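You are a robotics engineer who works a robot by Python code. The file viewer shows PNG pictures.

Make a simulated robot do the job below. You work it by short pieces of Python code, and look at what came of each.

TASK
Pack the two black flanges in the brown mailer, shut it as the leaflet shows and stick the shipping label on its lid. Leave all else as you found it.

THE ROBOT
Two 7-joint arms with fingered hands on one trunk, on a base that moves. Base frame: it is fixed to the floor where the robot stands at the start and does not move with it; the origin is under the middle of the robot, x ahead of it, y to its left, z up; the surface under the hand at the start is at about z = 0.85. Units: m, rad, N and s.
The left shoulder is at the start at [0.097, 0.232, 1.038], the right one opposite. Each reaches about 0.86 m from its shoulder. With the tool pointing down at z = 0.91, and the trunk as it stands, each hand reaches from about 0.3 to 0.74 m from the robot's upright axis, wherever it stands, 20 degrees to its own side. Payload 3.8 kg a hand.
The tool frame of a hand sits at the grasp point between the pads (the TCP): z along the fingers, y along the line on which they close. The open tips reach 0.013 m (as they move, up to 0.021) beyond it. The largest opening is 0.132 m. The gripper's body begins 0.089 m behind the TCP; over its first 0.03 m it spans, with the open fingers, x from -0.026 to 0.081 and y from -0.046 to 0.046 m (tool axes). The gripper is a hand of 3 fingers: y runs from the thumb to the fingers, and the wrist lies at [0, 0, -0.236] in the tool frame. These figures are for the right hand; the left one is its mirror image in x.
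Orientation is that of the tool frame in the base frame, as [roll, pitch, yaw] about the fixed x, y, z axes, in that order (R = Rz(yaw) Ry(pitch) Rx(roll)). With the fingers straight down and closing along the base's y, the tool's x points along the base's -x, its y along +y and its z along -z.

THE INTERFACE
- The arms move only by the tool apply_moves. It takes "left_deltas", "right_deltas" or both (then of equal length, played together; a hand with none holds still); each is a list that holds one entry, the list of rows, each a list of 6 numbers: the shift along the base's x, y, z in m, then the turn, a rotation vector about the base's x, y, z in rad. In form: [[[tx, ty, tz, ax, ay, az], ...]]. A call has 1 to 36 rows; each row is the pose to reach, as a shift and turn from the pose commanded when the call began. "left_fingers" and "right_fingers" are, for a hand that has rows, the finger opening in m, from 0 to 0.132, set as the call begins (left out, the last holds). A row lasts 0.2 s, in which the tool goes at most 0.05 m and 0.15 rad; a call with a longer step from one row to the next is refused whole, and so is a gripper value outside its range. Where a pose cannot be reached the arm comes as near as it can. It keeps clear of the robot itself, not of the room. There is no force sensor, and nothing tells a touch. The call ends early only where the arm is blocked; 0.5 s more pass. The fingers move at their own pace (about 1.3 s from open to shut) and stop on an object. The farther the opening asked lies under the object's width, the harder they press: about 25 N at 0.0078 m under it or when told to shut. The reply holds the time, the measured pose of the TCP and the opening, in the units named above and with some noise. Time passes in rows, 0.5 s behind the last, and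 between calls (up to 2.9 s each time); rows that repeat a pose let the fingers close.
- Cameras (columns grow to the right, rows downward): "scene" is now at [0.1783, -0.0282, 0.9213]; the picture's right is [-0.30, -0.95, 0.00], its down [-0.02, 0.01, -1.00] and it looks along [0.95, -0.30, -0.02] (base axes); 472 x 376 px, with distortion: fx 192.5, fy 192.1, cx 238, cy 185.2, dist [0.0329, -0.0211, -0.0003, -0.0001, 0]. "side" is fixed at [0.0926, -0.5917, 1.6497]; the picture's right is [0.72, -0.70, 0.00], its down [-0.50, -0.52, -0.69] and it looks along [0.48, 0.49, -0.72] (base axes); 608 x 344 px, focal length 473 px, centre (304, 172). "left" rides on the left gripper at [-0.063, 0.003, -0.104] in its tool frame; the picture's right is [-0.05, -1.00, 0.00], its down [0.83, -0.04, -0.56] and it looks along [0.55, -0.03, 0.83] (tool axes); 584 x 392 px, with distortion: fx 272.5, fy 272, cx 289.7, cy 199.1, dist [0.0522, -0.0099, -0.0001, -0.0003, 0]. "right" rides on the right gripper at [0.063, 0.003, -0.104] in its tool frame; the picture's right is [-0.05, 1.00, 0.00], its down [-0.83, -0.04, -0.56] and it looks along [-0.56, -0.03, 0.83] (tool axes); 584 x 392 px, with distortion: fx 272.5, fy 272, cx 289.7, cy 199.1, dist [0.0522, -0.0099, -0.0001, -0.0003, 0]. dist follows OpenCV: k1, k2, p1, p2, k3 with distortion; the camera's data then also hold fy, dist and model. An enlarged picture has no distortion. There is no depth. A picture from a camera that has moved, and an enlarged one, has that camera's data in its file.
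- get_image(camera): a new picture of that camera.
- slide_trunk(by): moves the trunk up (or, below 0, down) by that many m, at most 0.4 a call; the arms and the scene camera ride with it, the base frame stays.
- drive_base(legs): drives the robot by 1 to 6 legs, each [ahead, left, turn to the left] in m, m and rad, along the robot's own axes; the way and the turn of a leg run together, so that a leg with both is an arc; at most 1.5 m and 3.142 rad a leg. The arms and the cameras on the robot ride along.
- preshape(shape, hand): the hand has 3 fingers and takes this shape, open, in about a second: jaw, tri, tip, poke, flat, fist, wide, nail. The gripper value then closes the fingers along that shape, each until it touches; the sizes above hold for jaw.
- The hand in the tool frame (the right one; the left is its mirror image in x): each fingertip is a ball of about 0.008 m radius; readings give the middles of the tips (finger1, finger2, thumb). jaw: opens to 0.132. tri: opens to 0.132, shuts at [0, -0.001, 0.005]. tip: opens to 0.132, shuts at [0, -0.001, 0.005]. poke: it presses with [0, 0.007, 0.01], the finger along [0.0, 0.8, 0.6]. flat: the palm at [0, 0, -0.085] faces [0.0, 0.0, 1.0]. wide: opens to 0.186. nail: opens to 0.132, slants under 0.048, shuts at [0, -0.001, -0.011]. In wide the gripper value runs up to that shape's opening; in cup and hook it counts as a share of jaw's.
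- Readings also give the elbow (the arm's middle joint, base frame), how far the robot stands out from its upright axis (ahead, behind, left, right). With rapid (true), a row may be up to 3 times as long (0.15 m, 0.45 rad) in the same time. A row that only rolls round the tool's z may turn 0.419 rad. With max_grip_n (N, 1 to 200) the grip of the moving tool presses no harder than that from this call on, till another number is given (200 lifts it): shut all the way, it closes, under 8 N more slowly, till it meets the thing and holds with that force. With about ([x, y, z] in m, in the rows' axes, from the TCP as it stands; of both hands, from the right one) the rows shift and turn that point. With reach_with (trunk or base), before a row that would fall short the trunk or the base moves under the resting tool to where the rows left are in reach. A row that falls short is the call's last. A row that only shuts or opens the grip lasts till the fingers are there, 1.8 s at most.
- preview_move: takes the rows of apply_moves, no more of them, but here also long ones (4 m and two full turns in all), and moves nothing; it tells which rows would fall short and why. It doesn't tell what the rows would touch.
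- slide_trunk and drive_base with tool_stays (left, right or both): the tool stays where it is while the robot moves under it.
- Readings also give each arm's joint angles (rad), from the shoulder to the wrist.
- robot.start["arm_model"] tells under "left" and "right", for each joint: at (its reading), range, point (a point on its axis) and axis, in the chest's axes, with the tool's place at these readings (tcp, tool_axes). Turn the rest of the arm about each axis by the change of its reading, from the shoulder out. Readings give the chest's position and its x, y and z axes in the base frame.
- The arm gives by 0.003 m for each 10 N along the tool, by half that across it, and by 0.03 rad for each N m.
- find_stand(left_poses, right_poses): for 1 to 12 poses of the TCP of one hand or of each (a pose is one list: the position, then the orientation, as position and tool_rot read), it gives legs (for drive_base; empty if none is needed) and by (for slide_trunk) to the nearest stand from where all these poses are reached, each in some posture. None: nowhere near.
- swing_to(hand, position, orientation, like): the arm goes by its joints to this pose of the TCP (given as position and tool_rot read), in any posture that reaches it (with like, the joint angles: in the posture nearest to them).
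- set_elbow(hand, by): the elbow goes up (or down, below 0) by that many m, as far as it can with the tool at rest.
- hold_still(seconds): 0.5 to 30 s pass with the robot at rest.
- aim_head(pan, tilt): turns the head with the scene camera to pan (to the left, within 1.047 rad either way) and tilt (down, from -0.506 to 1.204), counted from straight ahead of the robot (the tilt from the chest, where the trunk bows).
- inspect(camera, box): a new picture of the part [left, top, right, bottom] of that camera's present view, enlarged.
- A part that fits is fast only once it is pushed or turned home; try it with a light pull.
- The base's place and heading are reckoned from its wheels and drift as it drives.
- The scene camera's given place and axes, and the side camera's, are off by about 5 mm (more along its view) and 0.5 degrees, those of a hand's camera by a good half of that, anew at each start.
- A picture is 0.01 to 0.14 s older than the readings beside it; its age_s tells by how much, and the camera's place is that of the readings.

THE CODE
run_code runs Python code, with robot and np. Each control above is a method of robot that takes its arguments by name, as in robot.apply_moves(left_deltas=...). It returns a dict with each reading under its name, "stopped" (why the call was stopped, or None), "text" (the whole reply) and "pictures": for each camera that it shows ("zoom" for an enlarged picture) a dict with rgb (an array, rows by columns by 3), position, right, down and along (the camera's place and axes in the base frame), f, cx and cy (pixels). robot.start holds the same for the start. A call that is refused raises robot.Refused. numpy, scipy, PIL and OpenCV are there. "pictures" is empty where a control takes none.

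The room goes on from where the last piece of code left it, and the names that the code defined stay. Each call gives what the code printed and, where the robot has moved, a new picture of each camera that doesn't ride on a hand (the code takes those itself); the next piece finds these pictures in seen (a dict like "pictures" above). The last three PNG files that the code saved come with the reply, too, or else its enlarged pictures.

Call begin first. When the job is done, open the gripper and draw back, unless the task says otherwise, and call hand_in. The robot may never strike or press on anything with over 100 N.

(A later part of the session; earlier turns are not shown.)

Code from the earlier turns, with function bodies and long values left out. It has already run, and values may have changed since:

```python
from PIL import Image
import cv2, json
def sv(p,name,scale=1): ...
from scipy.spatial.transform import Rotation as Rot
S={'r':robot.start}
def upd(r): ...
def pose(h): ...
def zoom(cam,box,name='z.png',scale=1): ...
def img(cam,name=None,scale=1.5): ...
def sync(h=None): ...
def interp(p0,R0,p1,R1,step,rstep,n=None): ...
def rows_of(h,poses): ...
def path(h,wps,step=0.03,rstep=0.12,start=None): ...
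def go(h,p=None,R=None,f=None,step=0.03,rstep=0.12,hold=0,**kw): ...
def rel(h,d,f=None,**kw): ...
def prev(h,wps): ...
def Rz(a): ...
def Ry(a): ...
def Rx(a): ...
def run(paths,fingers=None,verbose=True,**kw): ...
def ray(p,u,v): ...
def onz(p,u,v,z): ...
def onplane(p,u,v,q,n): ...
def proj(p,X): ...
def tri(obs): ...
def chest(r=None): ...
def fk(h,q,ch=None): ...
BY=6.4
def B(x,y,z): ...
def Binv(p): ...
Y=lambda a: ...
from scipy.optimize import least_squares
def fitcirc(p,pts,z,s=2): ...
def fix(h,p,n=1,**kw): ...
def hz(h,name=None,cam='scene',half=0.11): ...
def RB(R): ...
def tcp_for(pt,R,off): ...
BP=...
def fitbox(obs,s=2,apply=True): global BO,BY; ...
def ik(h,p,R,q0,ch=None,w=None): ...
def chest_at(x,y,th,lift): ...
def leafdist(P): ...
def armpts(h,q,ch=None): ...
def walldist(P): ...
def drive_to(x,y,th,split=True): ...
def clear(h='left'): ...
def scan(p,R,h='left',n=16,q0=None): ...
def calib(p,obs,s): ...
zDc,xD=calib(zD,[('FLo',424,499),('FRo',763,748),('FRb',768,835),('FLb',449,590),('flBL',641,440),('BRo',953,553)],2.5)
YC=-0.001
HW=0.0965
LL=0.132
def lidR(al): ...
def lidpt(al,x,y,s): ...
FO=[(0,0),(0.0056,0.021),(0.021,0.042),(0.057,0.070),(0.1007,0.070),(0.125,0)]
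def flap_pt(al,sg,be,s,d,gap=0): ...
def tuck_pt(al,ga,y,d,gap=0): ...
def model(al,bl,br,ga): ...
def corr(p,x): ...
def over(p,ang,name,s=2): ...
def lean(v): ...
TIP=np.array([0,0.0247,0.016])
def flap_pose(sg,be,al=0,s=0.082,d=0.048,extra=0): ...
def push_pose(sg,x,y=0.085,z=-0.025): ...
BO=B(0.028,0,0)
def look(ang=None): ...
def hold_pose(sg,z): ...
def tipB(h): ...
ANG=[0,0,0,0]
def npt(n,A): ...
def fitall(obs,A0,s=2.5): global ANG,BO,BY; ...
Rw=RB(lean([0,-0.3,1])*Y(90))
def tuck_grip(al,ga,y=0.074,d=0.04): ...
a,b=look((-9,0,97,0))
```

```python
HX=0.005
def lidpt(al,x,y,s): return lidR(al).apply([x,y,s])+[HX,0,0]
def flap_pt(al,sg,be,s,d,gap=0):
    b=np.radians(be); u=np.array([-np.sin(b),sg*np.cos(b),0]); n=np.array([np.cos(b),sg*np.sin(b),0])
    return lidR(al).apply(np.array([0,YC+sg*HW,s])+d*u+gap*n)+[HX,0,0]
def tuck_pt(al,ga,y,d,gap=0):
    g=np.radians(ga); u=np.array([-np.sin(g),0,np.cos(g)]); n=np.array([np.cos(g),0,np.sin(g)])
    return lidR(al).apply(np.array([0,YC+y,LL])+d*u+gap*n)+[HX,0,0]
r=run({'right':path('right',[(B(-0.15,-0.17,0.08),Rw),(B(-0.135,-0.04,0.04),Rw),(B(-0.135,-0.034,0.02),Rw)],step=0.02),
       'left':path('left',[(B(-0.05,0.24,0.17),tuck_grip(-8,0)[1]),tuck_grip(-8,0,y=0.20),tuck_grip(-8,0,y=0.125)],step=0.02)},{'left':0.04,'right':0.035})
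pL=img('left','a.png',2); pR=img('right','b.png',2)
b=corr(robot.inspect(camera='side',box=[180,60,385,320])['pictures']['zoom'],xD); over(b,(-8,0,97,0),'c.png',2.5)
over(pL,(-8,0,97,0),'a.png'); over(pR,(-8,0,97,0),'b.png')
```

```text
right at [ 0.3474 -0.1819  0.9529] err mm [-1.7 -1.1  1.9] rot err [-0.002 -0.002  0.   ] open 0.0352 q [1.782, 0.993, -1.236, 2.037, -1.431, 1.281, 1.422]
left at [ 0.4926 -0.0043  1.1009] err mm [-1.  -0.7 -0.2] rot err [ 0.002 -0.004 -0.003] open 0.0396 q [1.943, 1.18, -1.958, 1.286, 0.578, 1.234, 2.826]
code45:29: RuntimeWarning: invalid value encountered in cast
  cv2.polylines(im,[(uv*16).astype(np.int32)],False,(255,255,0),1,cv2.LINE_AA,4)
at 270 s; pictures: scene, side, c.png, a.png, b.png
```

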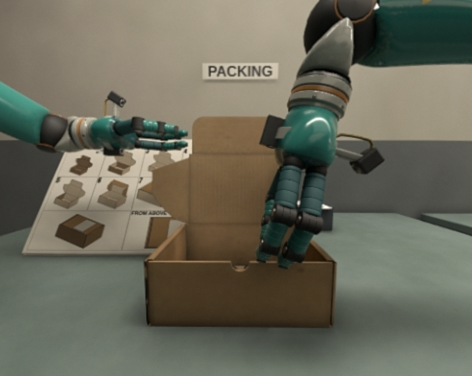

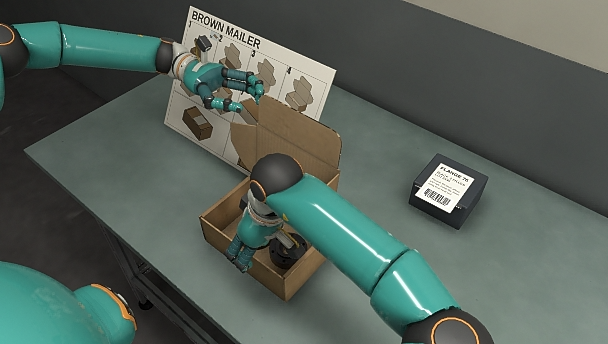

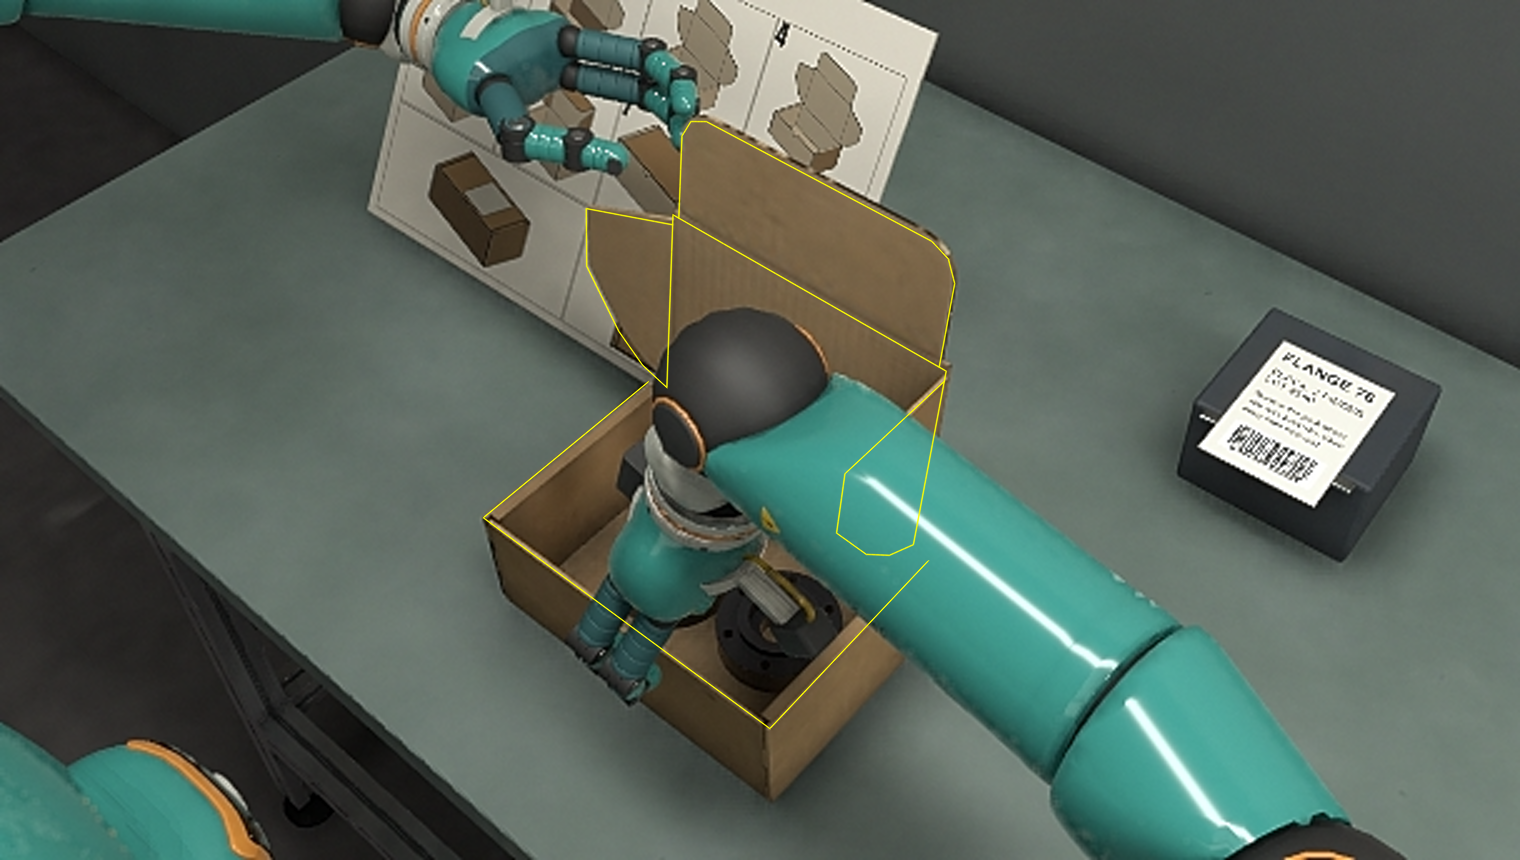

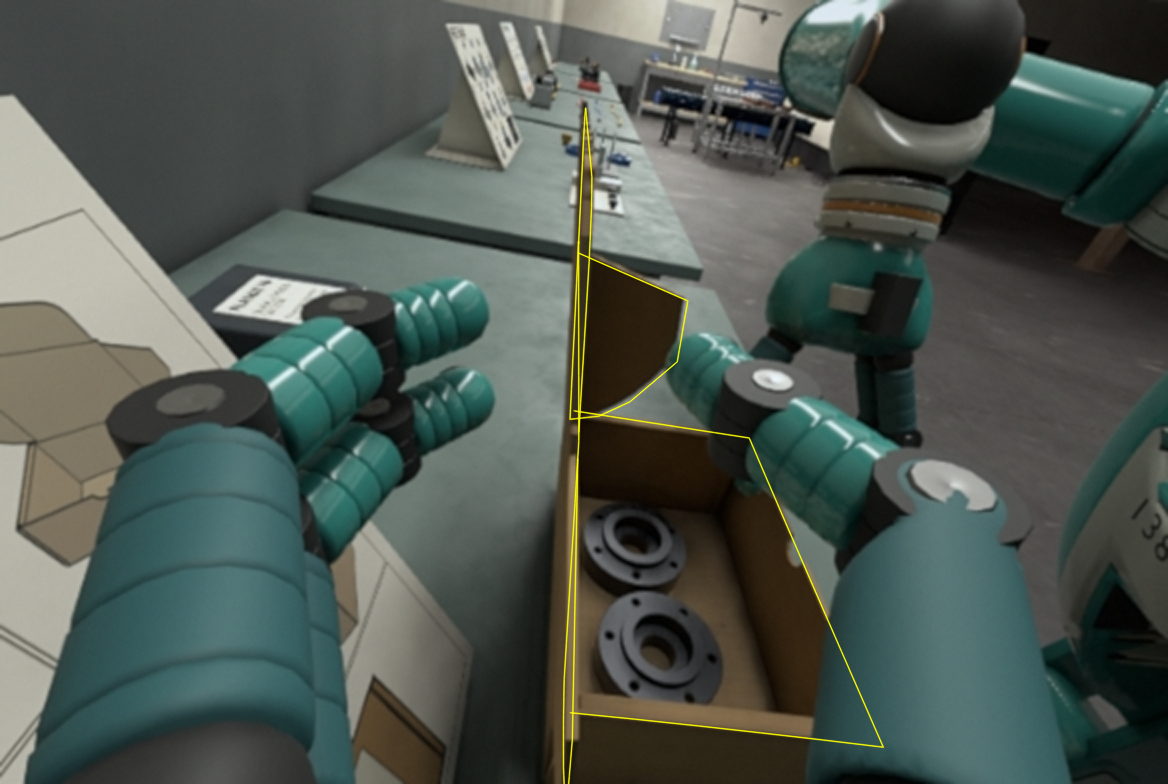

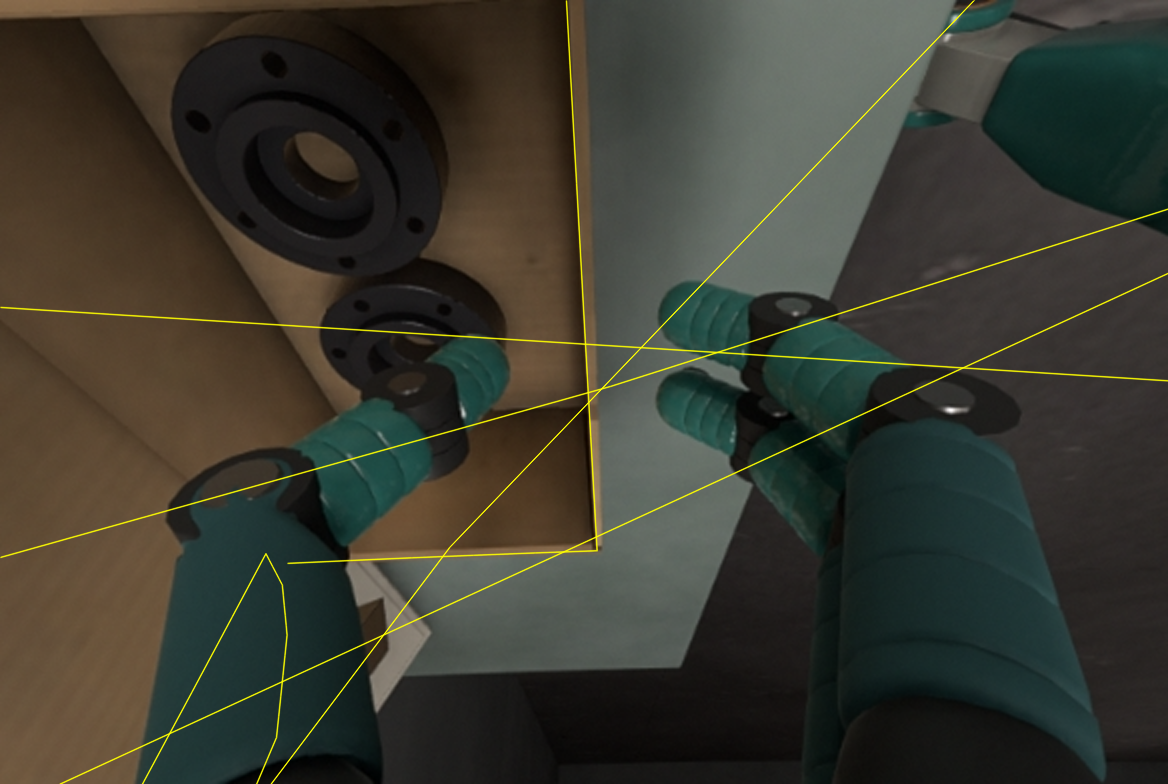

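```python
def over(p,ang,name,s=2):
    im=cv2.resize(np.asarray(p['rgb']).astype(np.uint8),None,fx=s,fy=s,interpolation=cv2.INTER_CUBIC)
    if ang is not None:
        for L in model(*ang):
            P=np.concatenate([np.linspace(a,b,10) for a,b in zip(L[:-1],L[1:])])
            Pw=np.array([B(*x) for x in P]); c=Pw-np.array(p['position']); dep=c@p['along']
            ok=(dep>0.02)&(np.linalg.norm(c,axis=1)<2.0*dep)
            uv=proj(p,Pw)*s
            for i in range(len(uv)-1):
                if ok[i] and ok[i+1]: cv2.line(im,tuple((uv[i]*16).astype(int)),tuple((uv[i+1]*16).astype(int)),(255,255,0),1,cv2.LINE_AA,4)
    Image.fromarray(im).save(name)
r=run({'right':path('right',[(B(-0.1345,-0.032,-0.016),Rw)],step=0.01),'left':path('left',[tuck_grip(-8,0,y=0.072)],step=0.013)})
r=go('right',f=0.0,hold=3); print(r['right_fingertips'])
r=rel('right',[0,0,-0.003])
r=go('left',f=0.0,hold=3); print(r['left_fingertips'])
a,b=look((-8,0,97,0)); pL=img('left'); over(pL,(-8,0,97,0),'c.png',1.5)
```

```text
right at [ 0.3466 -0.1786  0.9177] err mm [-2.7  0.2  2.7] rot err [-0.002 -0.002  0.   ] open 0.0352 q [1.724, 0.965, -1.274, 2.035, -1.513, 1.236, 1.429]
left at [ 0.4992 -0.0568  1.1014] err mm [-1.  -0.7  0.3] rot err [ 0.003 -0.004 -0.001] open 0.0396 q [1.955, 1.119, -1.918, 1.349, 0.6, 1.105, 2.803]
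right at [ 0.3479 -0.1784  0.9159] err mm [-1.4  0.4  0.9] rot err [-0.002 -0.002  0.   ] open 0.0002 q [1.724, 0.965, -1.276, 2.033, -1.513, 1.236, 1.429]
[[0.012, 0.009, 0.0033], [-0.0116, 0.0086, 0.0047], [-0.0004, -0.0046, 0.0034]]
right at [ 0.348  -0.1782  0.9154] err mm [-1.3  0.6  3.4] rot err [-0.003 -0.002  0.002] open 0.0006 q [1.721, 0.965, -1.276, 2.033, -1.517, 1.232, 1.426]
left at [ 0.4985 -0.0574  1.1022] err mm [-1.7 -1.3  1.1] rot err [ 0.003 -0.004 -0.001] open 0.0001 q [1.955, 1.121, -1.918, 1.353, 0.602, 1.103, 2.803]
[[-0.0118, 0.0067, 0.005], [0.0115, 0.0072, 0.0046], [0.0, -0.0069, 0.0037]]
at 277 s; pictures: scene, side, b.png, left.png, c.png
```

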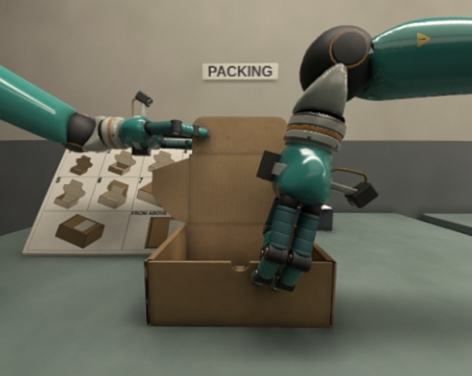

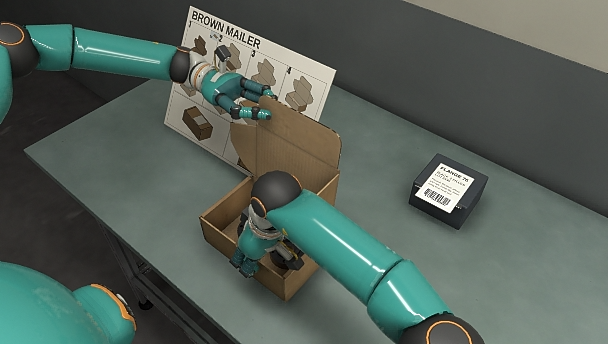

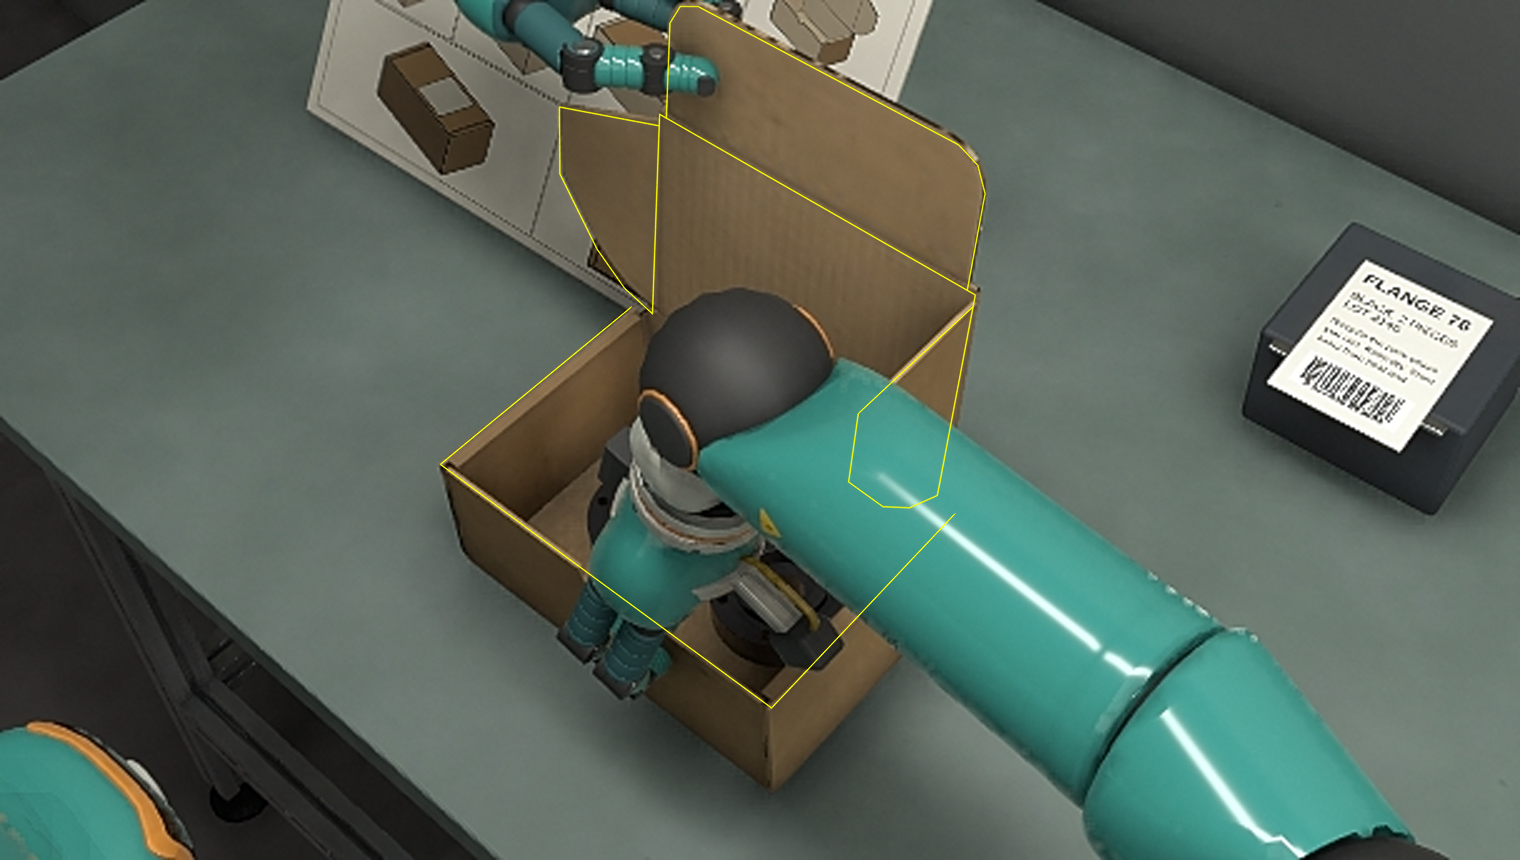

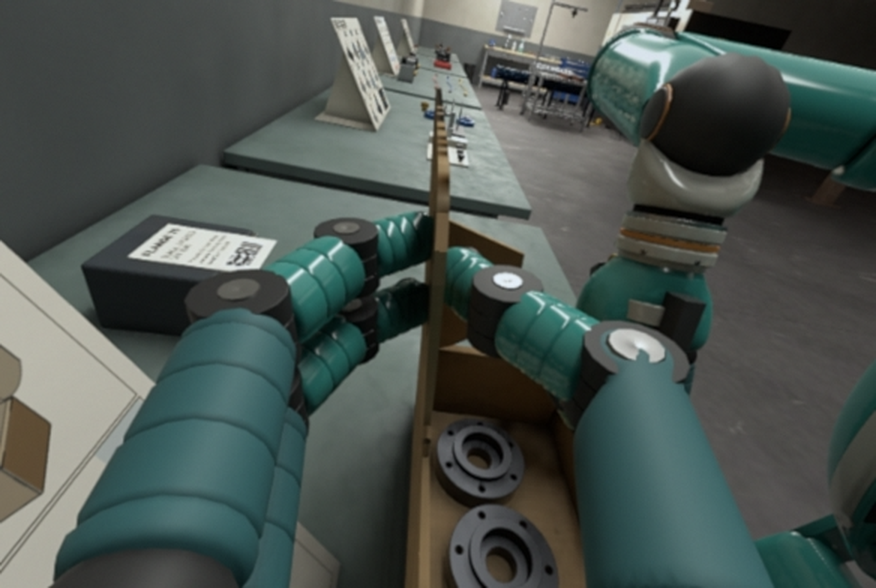

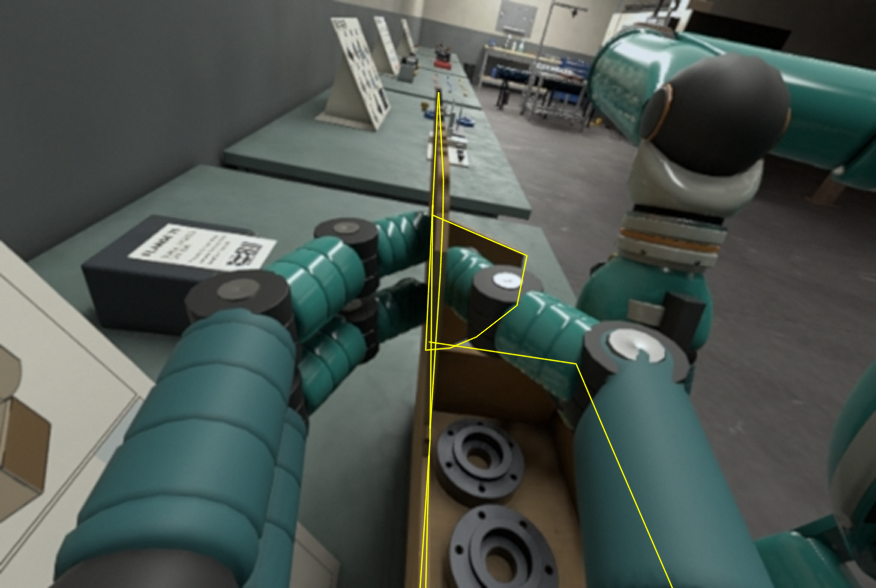

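```python
def seq(fn,keys,n):
    keys=np.array(keys,float); return [fn(*[np.interp(t,np.linspace(0,1,len(keys)),keys[:,j]) for j in range(keys.shape[1])]) for t in np.linspace(0,1,n+1)[1:]]
r=run({'left':seq(lambda al,ga:tuck_grip(al,ga,y=0.072),[(-8,0),(-4,55)],12)}); print(r['left_fingertips'],r['right_fingertips'],r['right_position'])
a,b=look((-4,0,97,55)); pL=img('left'); over(pL,(-4,0,97,55),'c.png',2); Image.open('a.png').save('a.png');Image.open('b.png').save('b.png')
```

```text
left at [ 0.4521 -0.064   1.0928] err mm [-2.1 -2.1  3.8] rot err [-0.003 -0.001 -0.003] open 0.0001 q [1.827, 1.269, -1.702, 1.606, 0.468, 0.944, 1.791]
[[-0.0117, 0.009, 0.0061], [0.0119, 0.0056, 0.0036], [0.0, -0.0071, 0.0028]] [[0.012, 0.009, 0.0033], [-0.0122, 0.0083, 0.005], [-0.0004, -0.0046, 0.0034]] [0.3488, -0.1784, 0.9158]
at 279 s; pictures: scene, side, c.png, a.png, b.png
```

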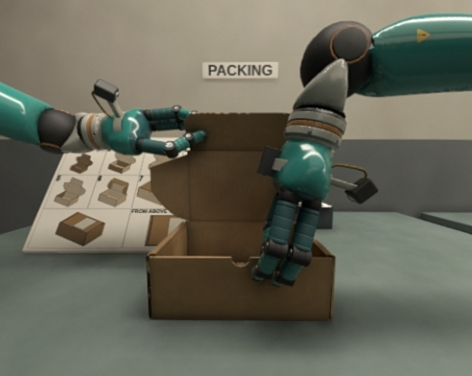

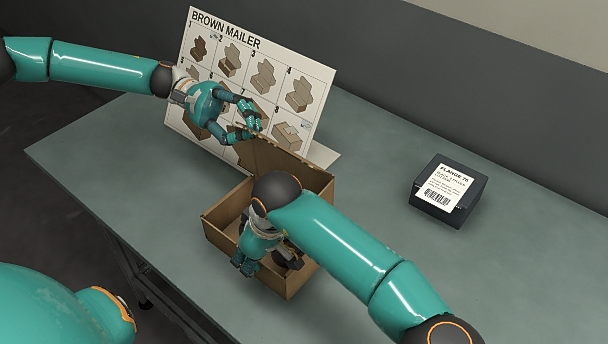

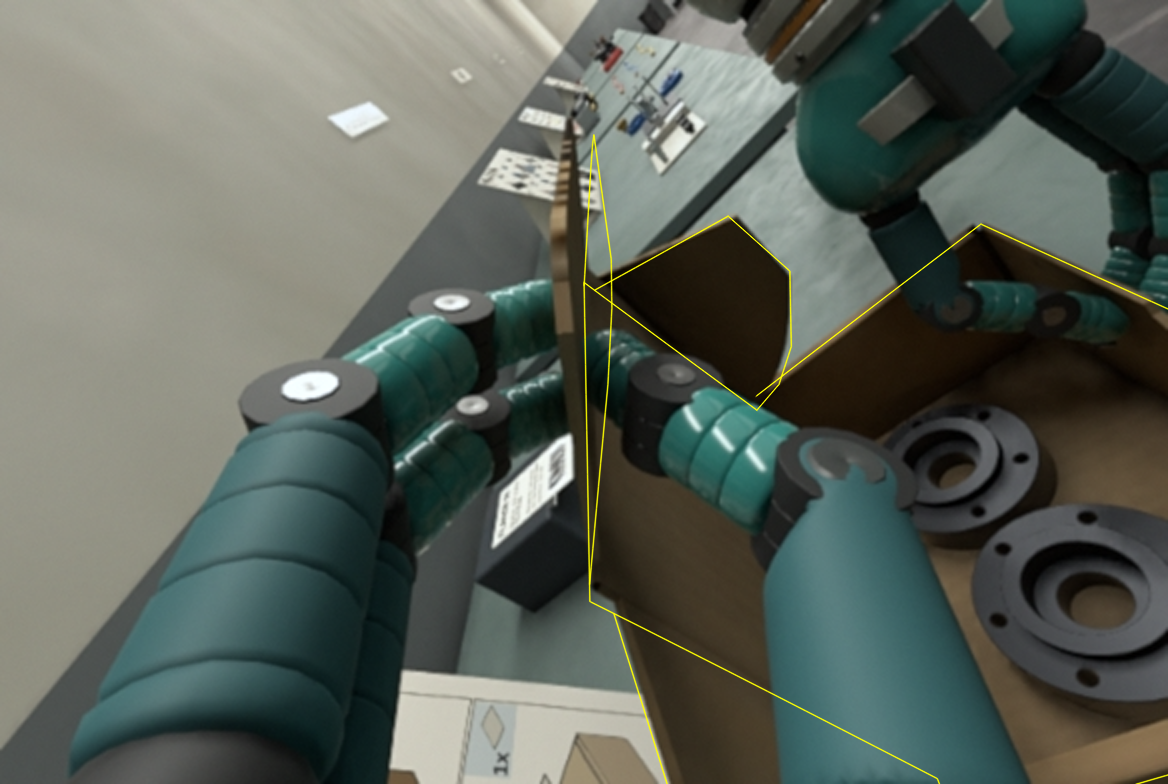

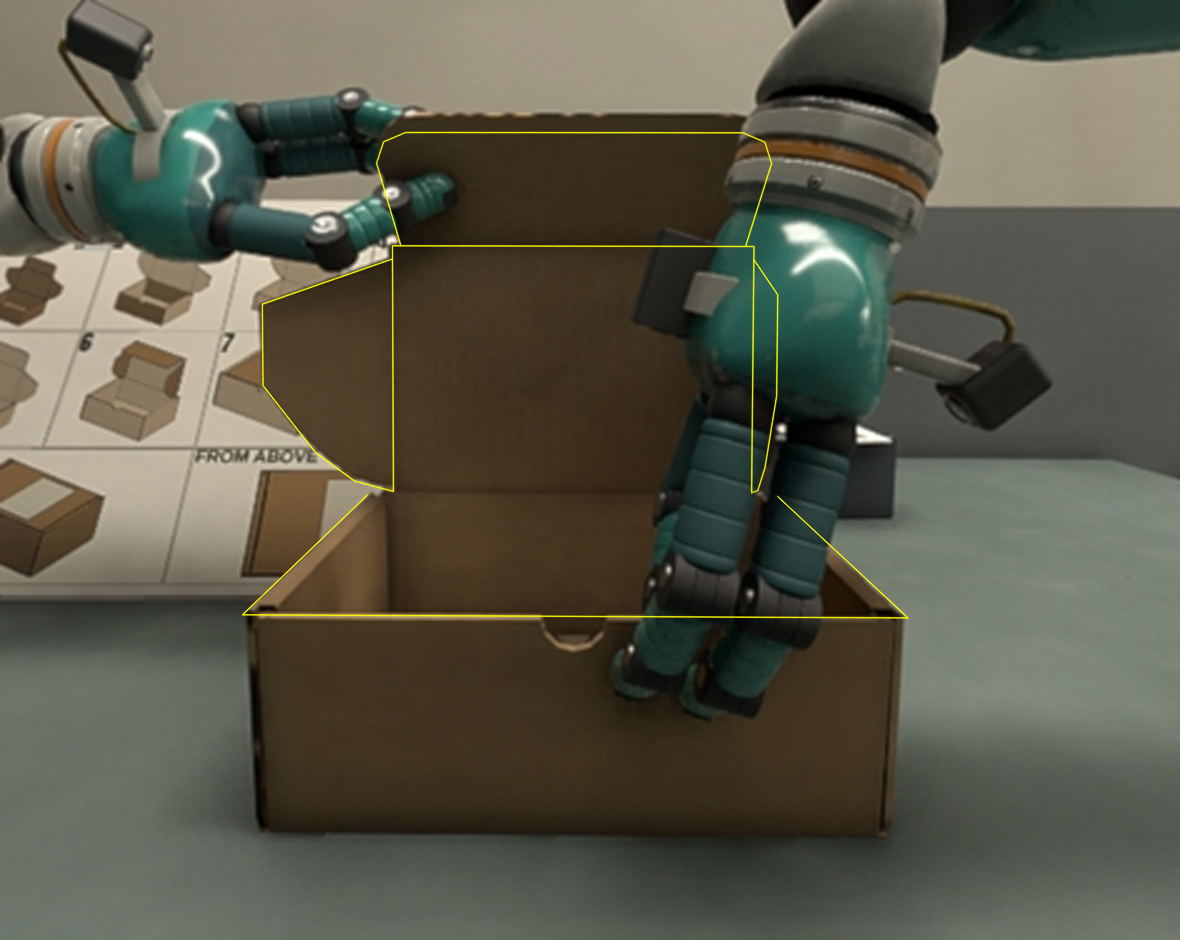

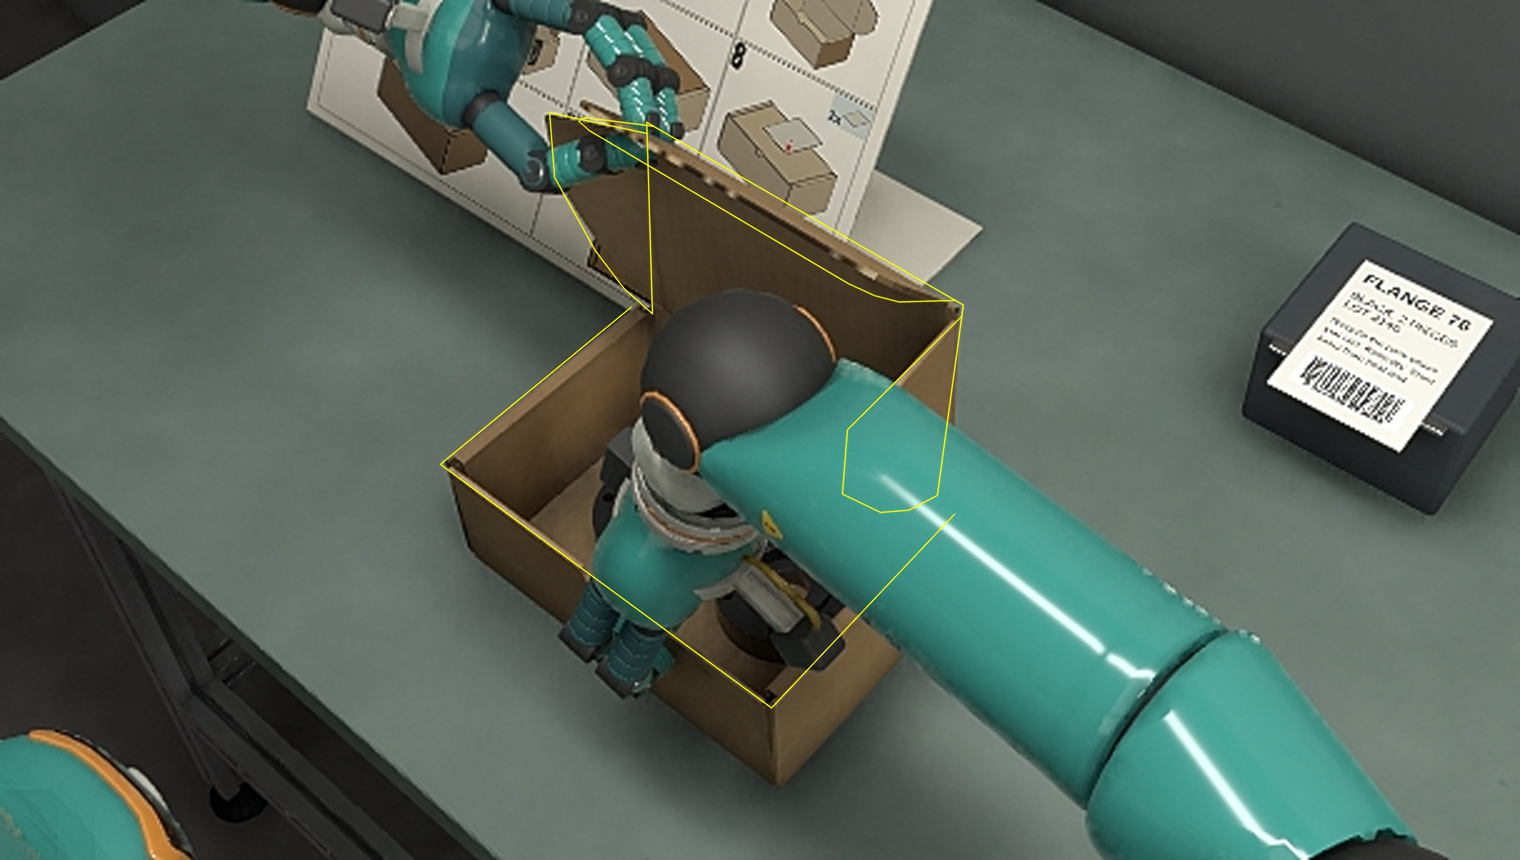

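```python
r=run({'left':seq(lambda al,ga:tuck_grip(al,ga,y=0.072),[(-4,55),(5,60),(6,80)],10)}); print(r['left_fingertips'],r['right_position'])
a,b=look((6,0,97,72)); pL=img('left'); over(pL,(6,0,97,72),'c.png',2); Image.open('a.png').save('a.png');Image.open('b.png').save('b.png')
```

```text
left at [ 0.4213 -0.0676  1.0674] err mm [-0.5 -1.7  0.8] rot err [ 0.001 -0.004  0.005] open 0.0001 q [1.67, 1.332, -1.559, 1.752, 0.398, 0.845, 1.152]
[[-0.0121, 0.0077, 0.0054], [0.0119, 0.0062, 0.0051], [0.0, -0.0071, 0.0028]] [0.3488, -0.1784, 0.9159]
at 282 s; pictures: scene, side, c.png, a.png, b.png
```

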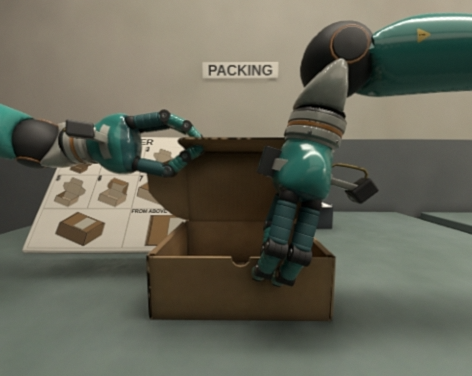

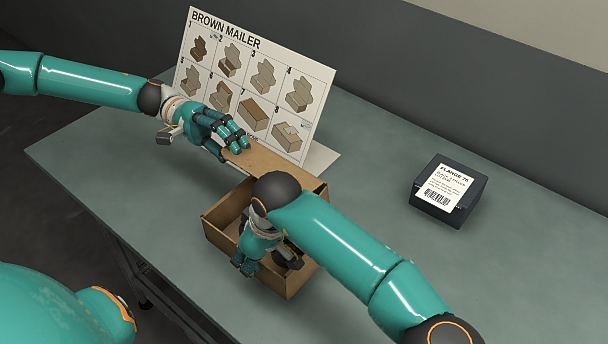

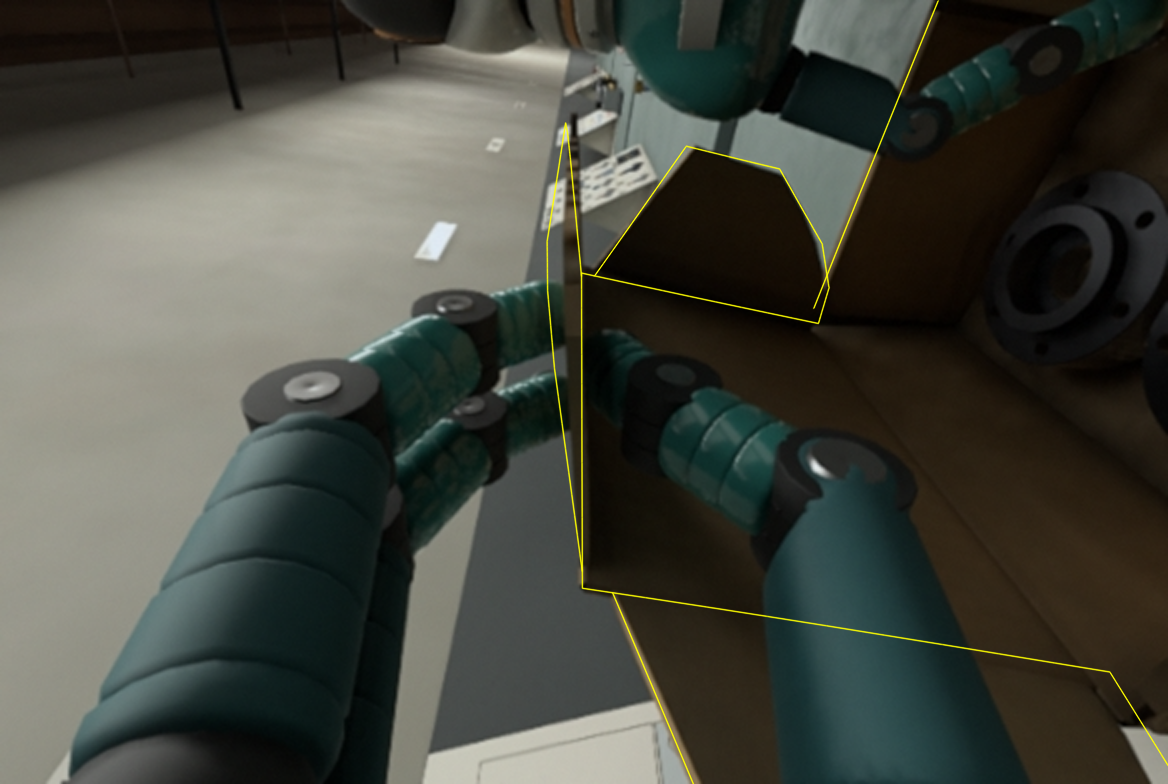

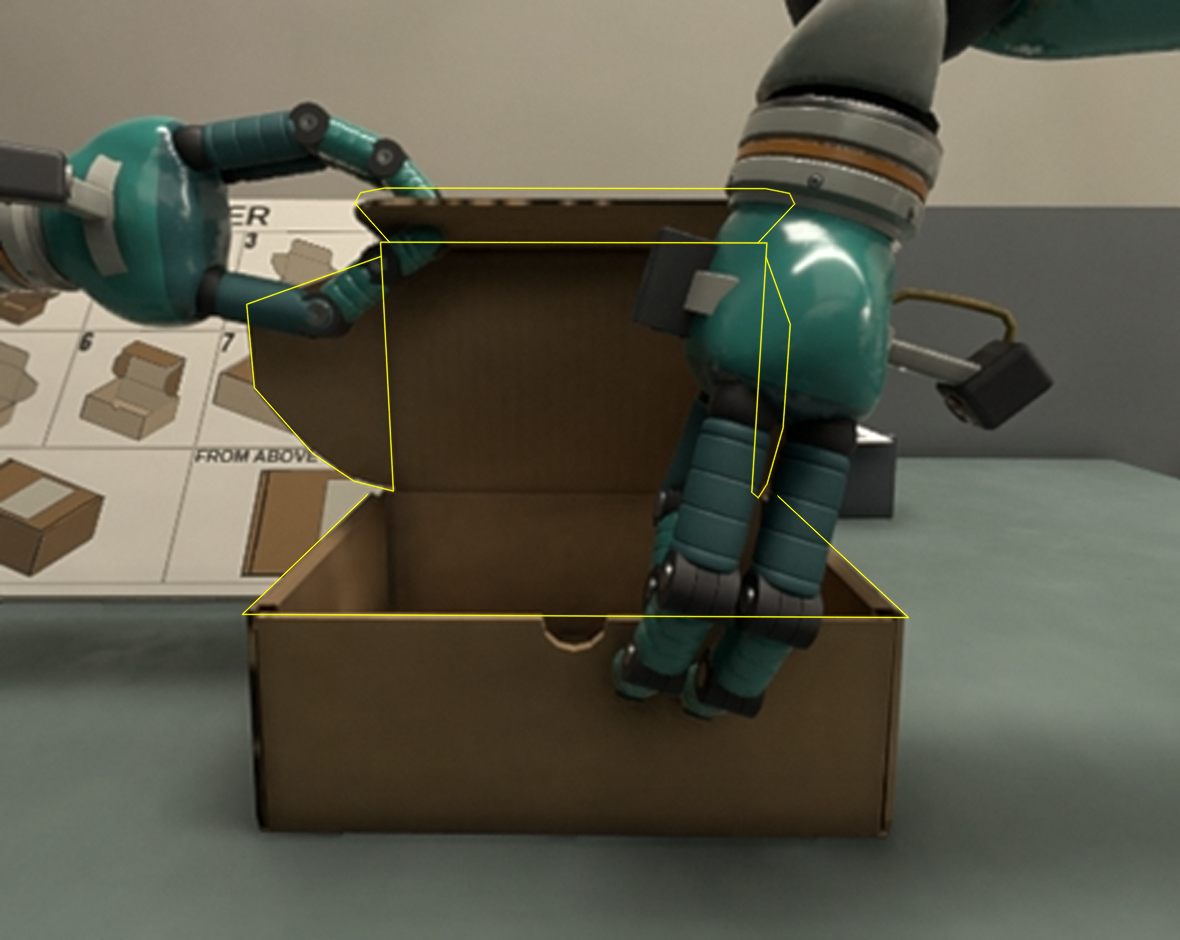

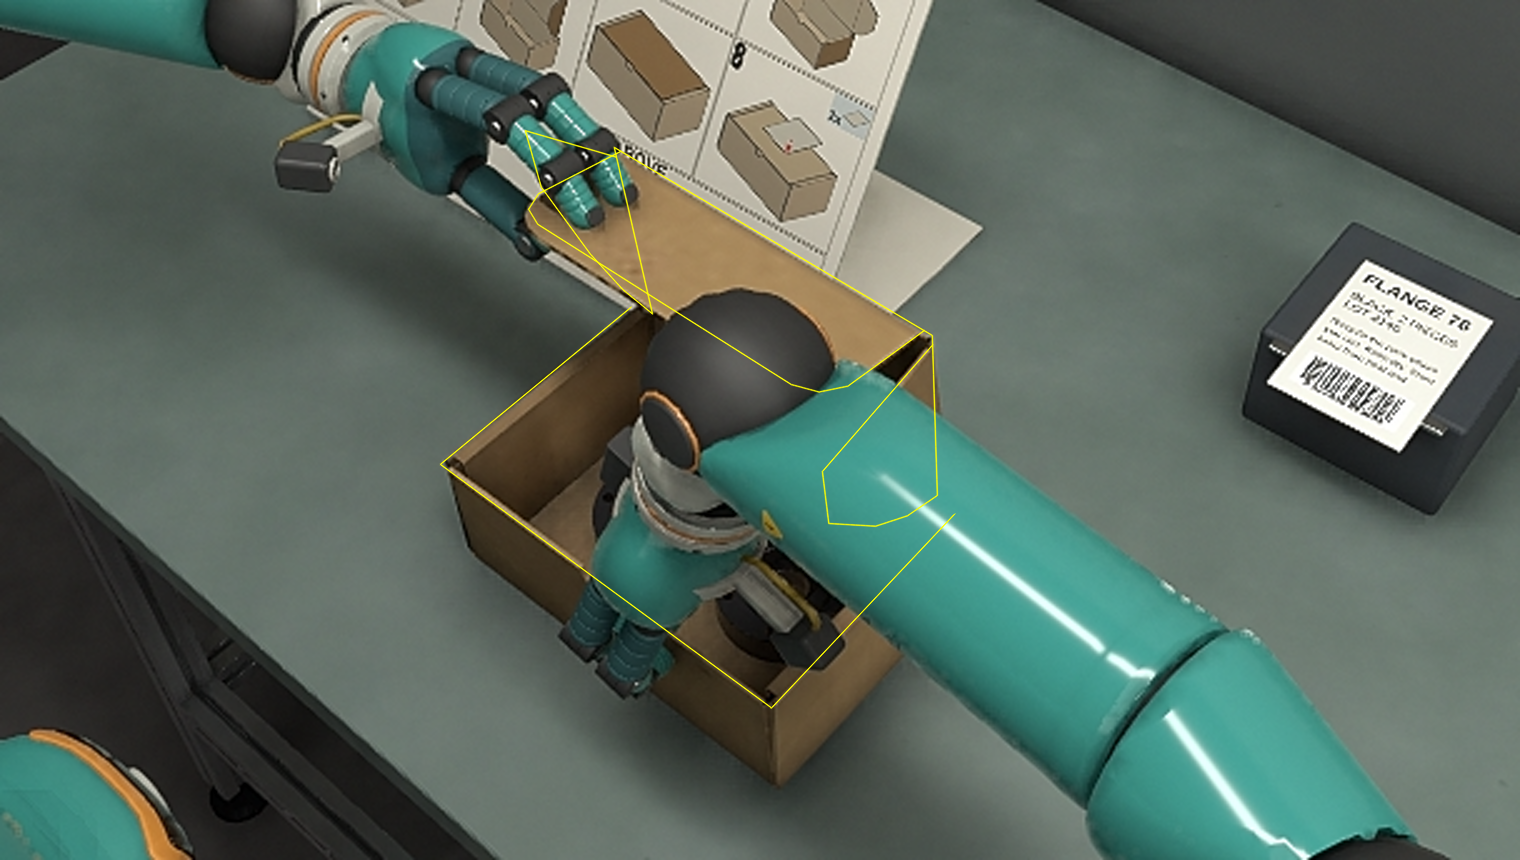

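```python
r=run({'left':seq(lambda al,ga:tuck_grip(al,ga,y=0.072),[(6,80),(6,111)],8)}); print(r['left_fingertips'],r['right_position'])
pL=img('left'); over(pL,(6,0,97,108),'c.png',2)
r=run({'left':seq(lambda al,ga:tuck_grip(al,ga,y=0.072),[(6,111),(4,68)],8)})
r=go('left',f=0.045,hold=2)
r=run({'left':path('left',[tuck_grip(4,68,y=0.15)],step=0.015)})
pL=img('left'); over(pL,(4,0,97,68),'a.png',2)
b=corr(robot.inspect(camera='side',box=[180,95,385,320])['pictures']['zoom'],xD); over(b,(4,0,97,68),'b.png',2.5)
```

```text
left at [ 0.4241 -0.0668  1.0469] err mm [-1.2 -1.3  1.4] rot err [-0.004  0.006 -0.002] open 0.0001 q [1.546, 1.292, -1.442, 1.707, 0.311, 0.852, 0.653]
[[-0.0119, 0.0079, 0.0043], [0.0119, 0.0062, 0.0051], [0.0, -0.0071, 0.0028]] [0.3487, -0.1784, 0.9158]
left at [ 0.4265 -0.0673  1.0771] err mm [-2.1 -2.2  0.6] rot err [0.002 0.    0.002] open 0.0001 q [1.745, 1.323, -1.634, 1.724, 0.438, 0.871, 1.391]
left at [ 0.4267 -0.0673  1.0768] err mm [-1.9 -2.2  0.3] rot err [0.004 0.    0.001] open 0.0449 q [1.745, 1.323, -1.634, 1.723, 0.436, 0.873, 1.391]
left at [0.4163 0.0133 1.0762] err mm [-2.6  1.  -0.3] rot err [0.004 0.    0.001] open 0.0449 q [1.7, 1.447, -1.644, 1.641, 0.375, 1.079, 1.438]
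at 289 s; pictures: scene, side, left.png, a.png, b.png
```

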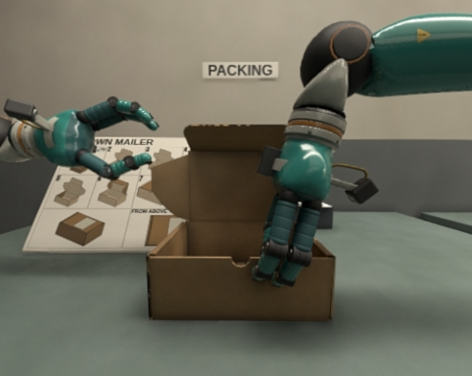

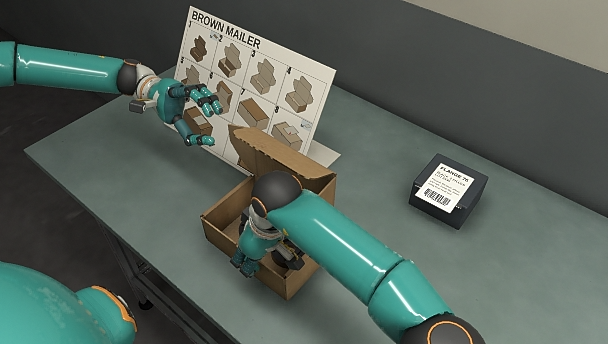

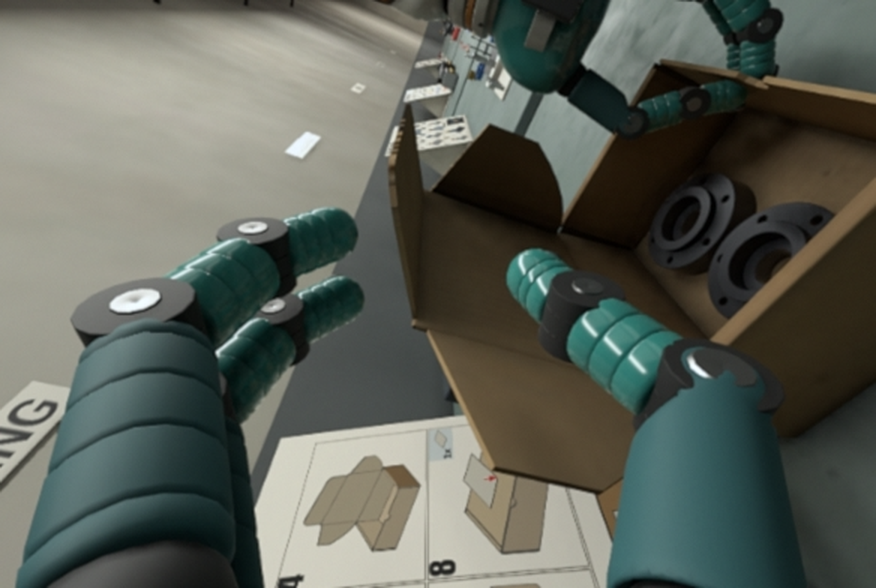

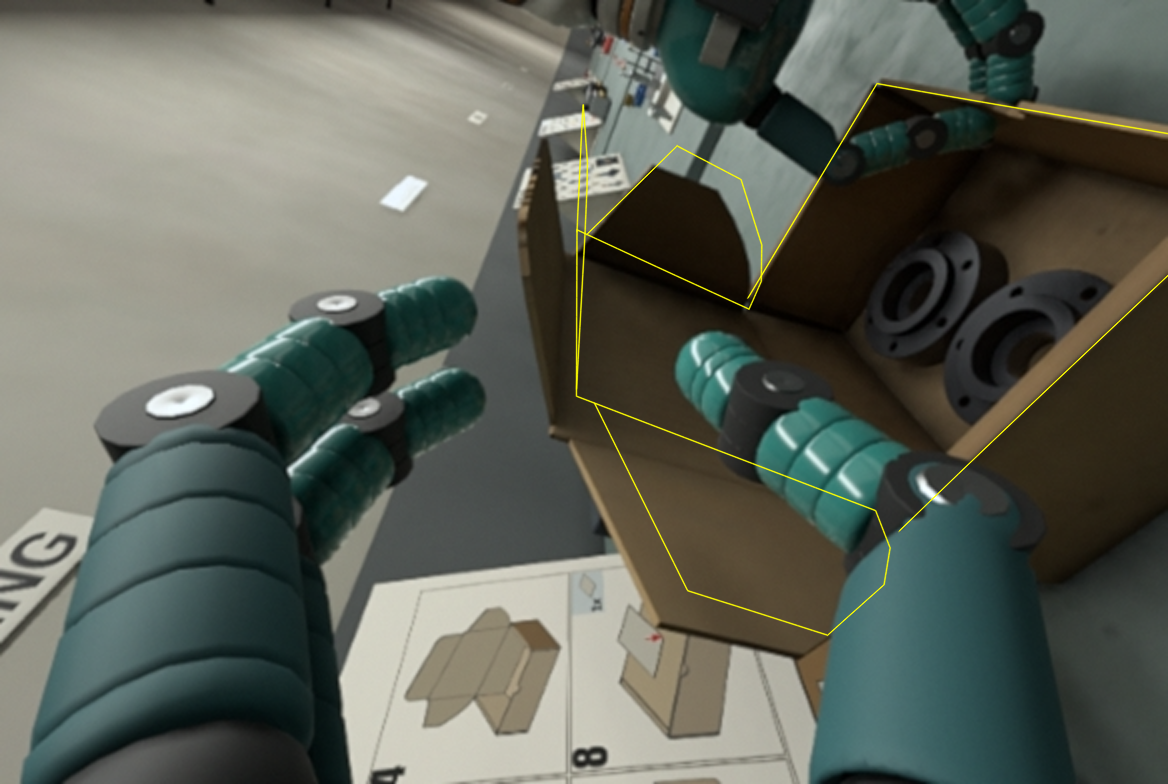

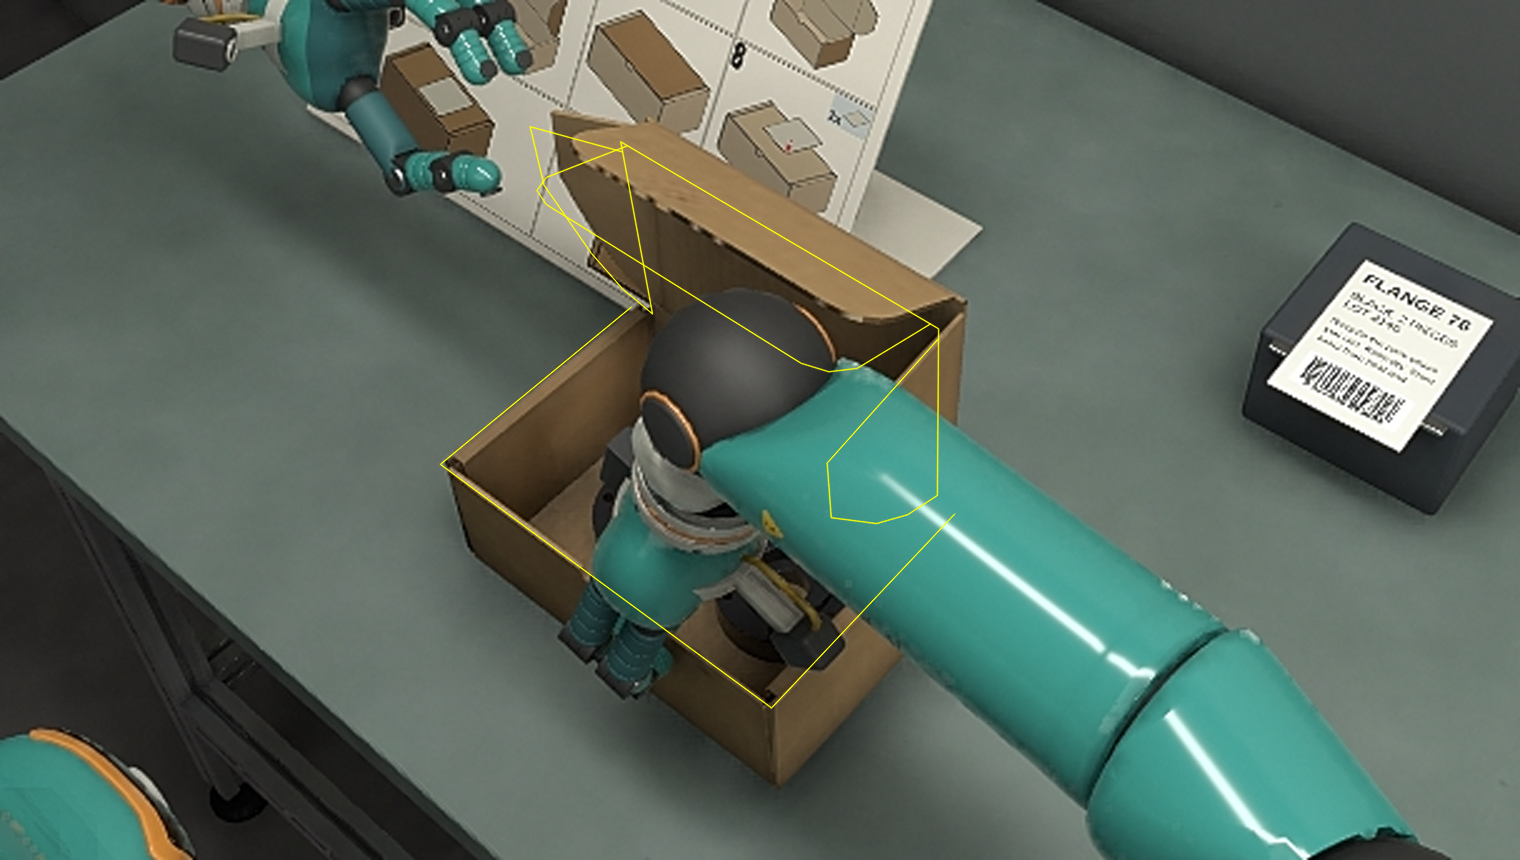

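```python
BO=B(0.004,0,0); HX=0.001
r=run({'left':path('left',[(B(-0.06,0.24,0.13),None)],step=0.02)})
def flap_pose(sg,be,al=0,s=0.078,d=0.052,extra=0,lx=None):
    b=np.radians(be); n=np.array([np.cos(b),sg*np.sin(b),0])
    a=np.array([np.interp(be,[0,90,135],[0.15,-0.05,-0.45]) if lx is None else lx,sg*np.interp(be,[0,90,135],[0.45,0.85,0.9]),1])
    R=lean(a)*Y(20 if sg<0 else 160)
    gap=0.011+0.012*abs(R.apply([1,0,0])@lidR(al).apply(n))+extra
    c=flap_pt(al,sg,be,s,d,gap); R=RB(R)
    return tcp_for(B(*c),R,TIP),R
p0,R0=flap_pose(1,0,al=-4.5,s=0.072,d=0.055,extra=0.008)
r=upd(robot.preshape(shape='flat',hand='left'))
W=[(B(-0.04,0.25,0.12),R0),(p0+Rz(BY).apply([0,0.07,0.02]),R0),(p0,R0)]
prev('left',W)
r=run({'left':path('left',W,step=0.02)}); print(r['left_fingertips'])
a,b=look((-4.5,0,97,68))
```

```text
left at [0.3918 0.0996 1.0623] err mm [-1.7 -1.2  1.3] rot err [0.004 0.    0.001] open 0.0449 q [1.67, 1.555, -1.716, 1.518, 0.356, 1.326, 1.415]
every row is in reach
left fingertips at the last pose, as now bent (base frame): [[0.488, 0.029, 0.999], [0.512, 0.023, 0.999], [0.501, 0.032, 1.011]]
left at [0.5066 0.0505 1.0036] err mm [-0.4 -2.  -0.7] rot err [0.005 0.001 0.   ] open 0.0 q [2.042, 0.969, -1.735, 1.012, -0.728, 1.44, 1.595]
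[[-0.0127, 0.0221, 0.016], [0.0122, 0.0237, 0.016], [-0.0009, 0.0215, 0.0025]]
at 296 s; pictures: scene, side, a.png, b.png
```

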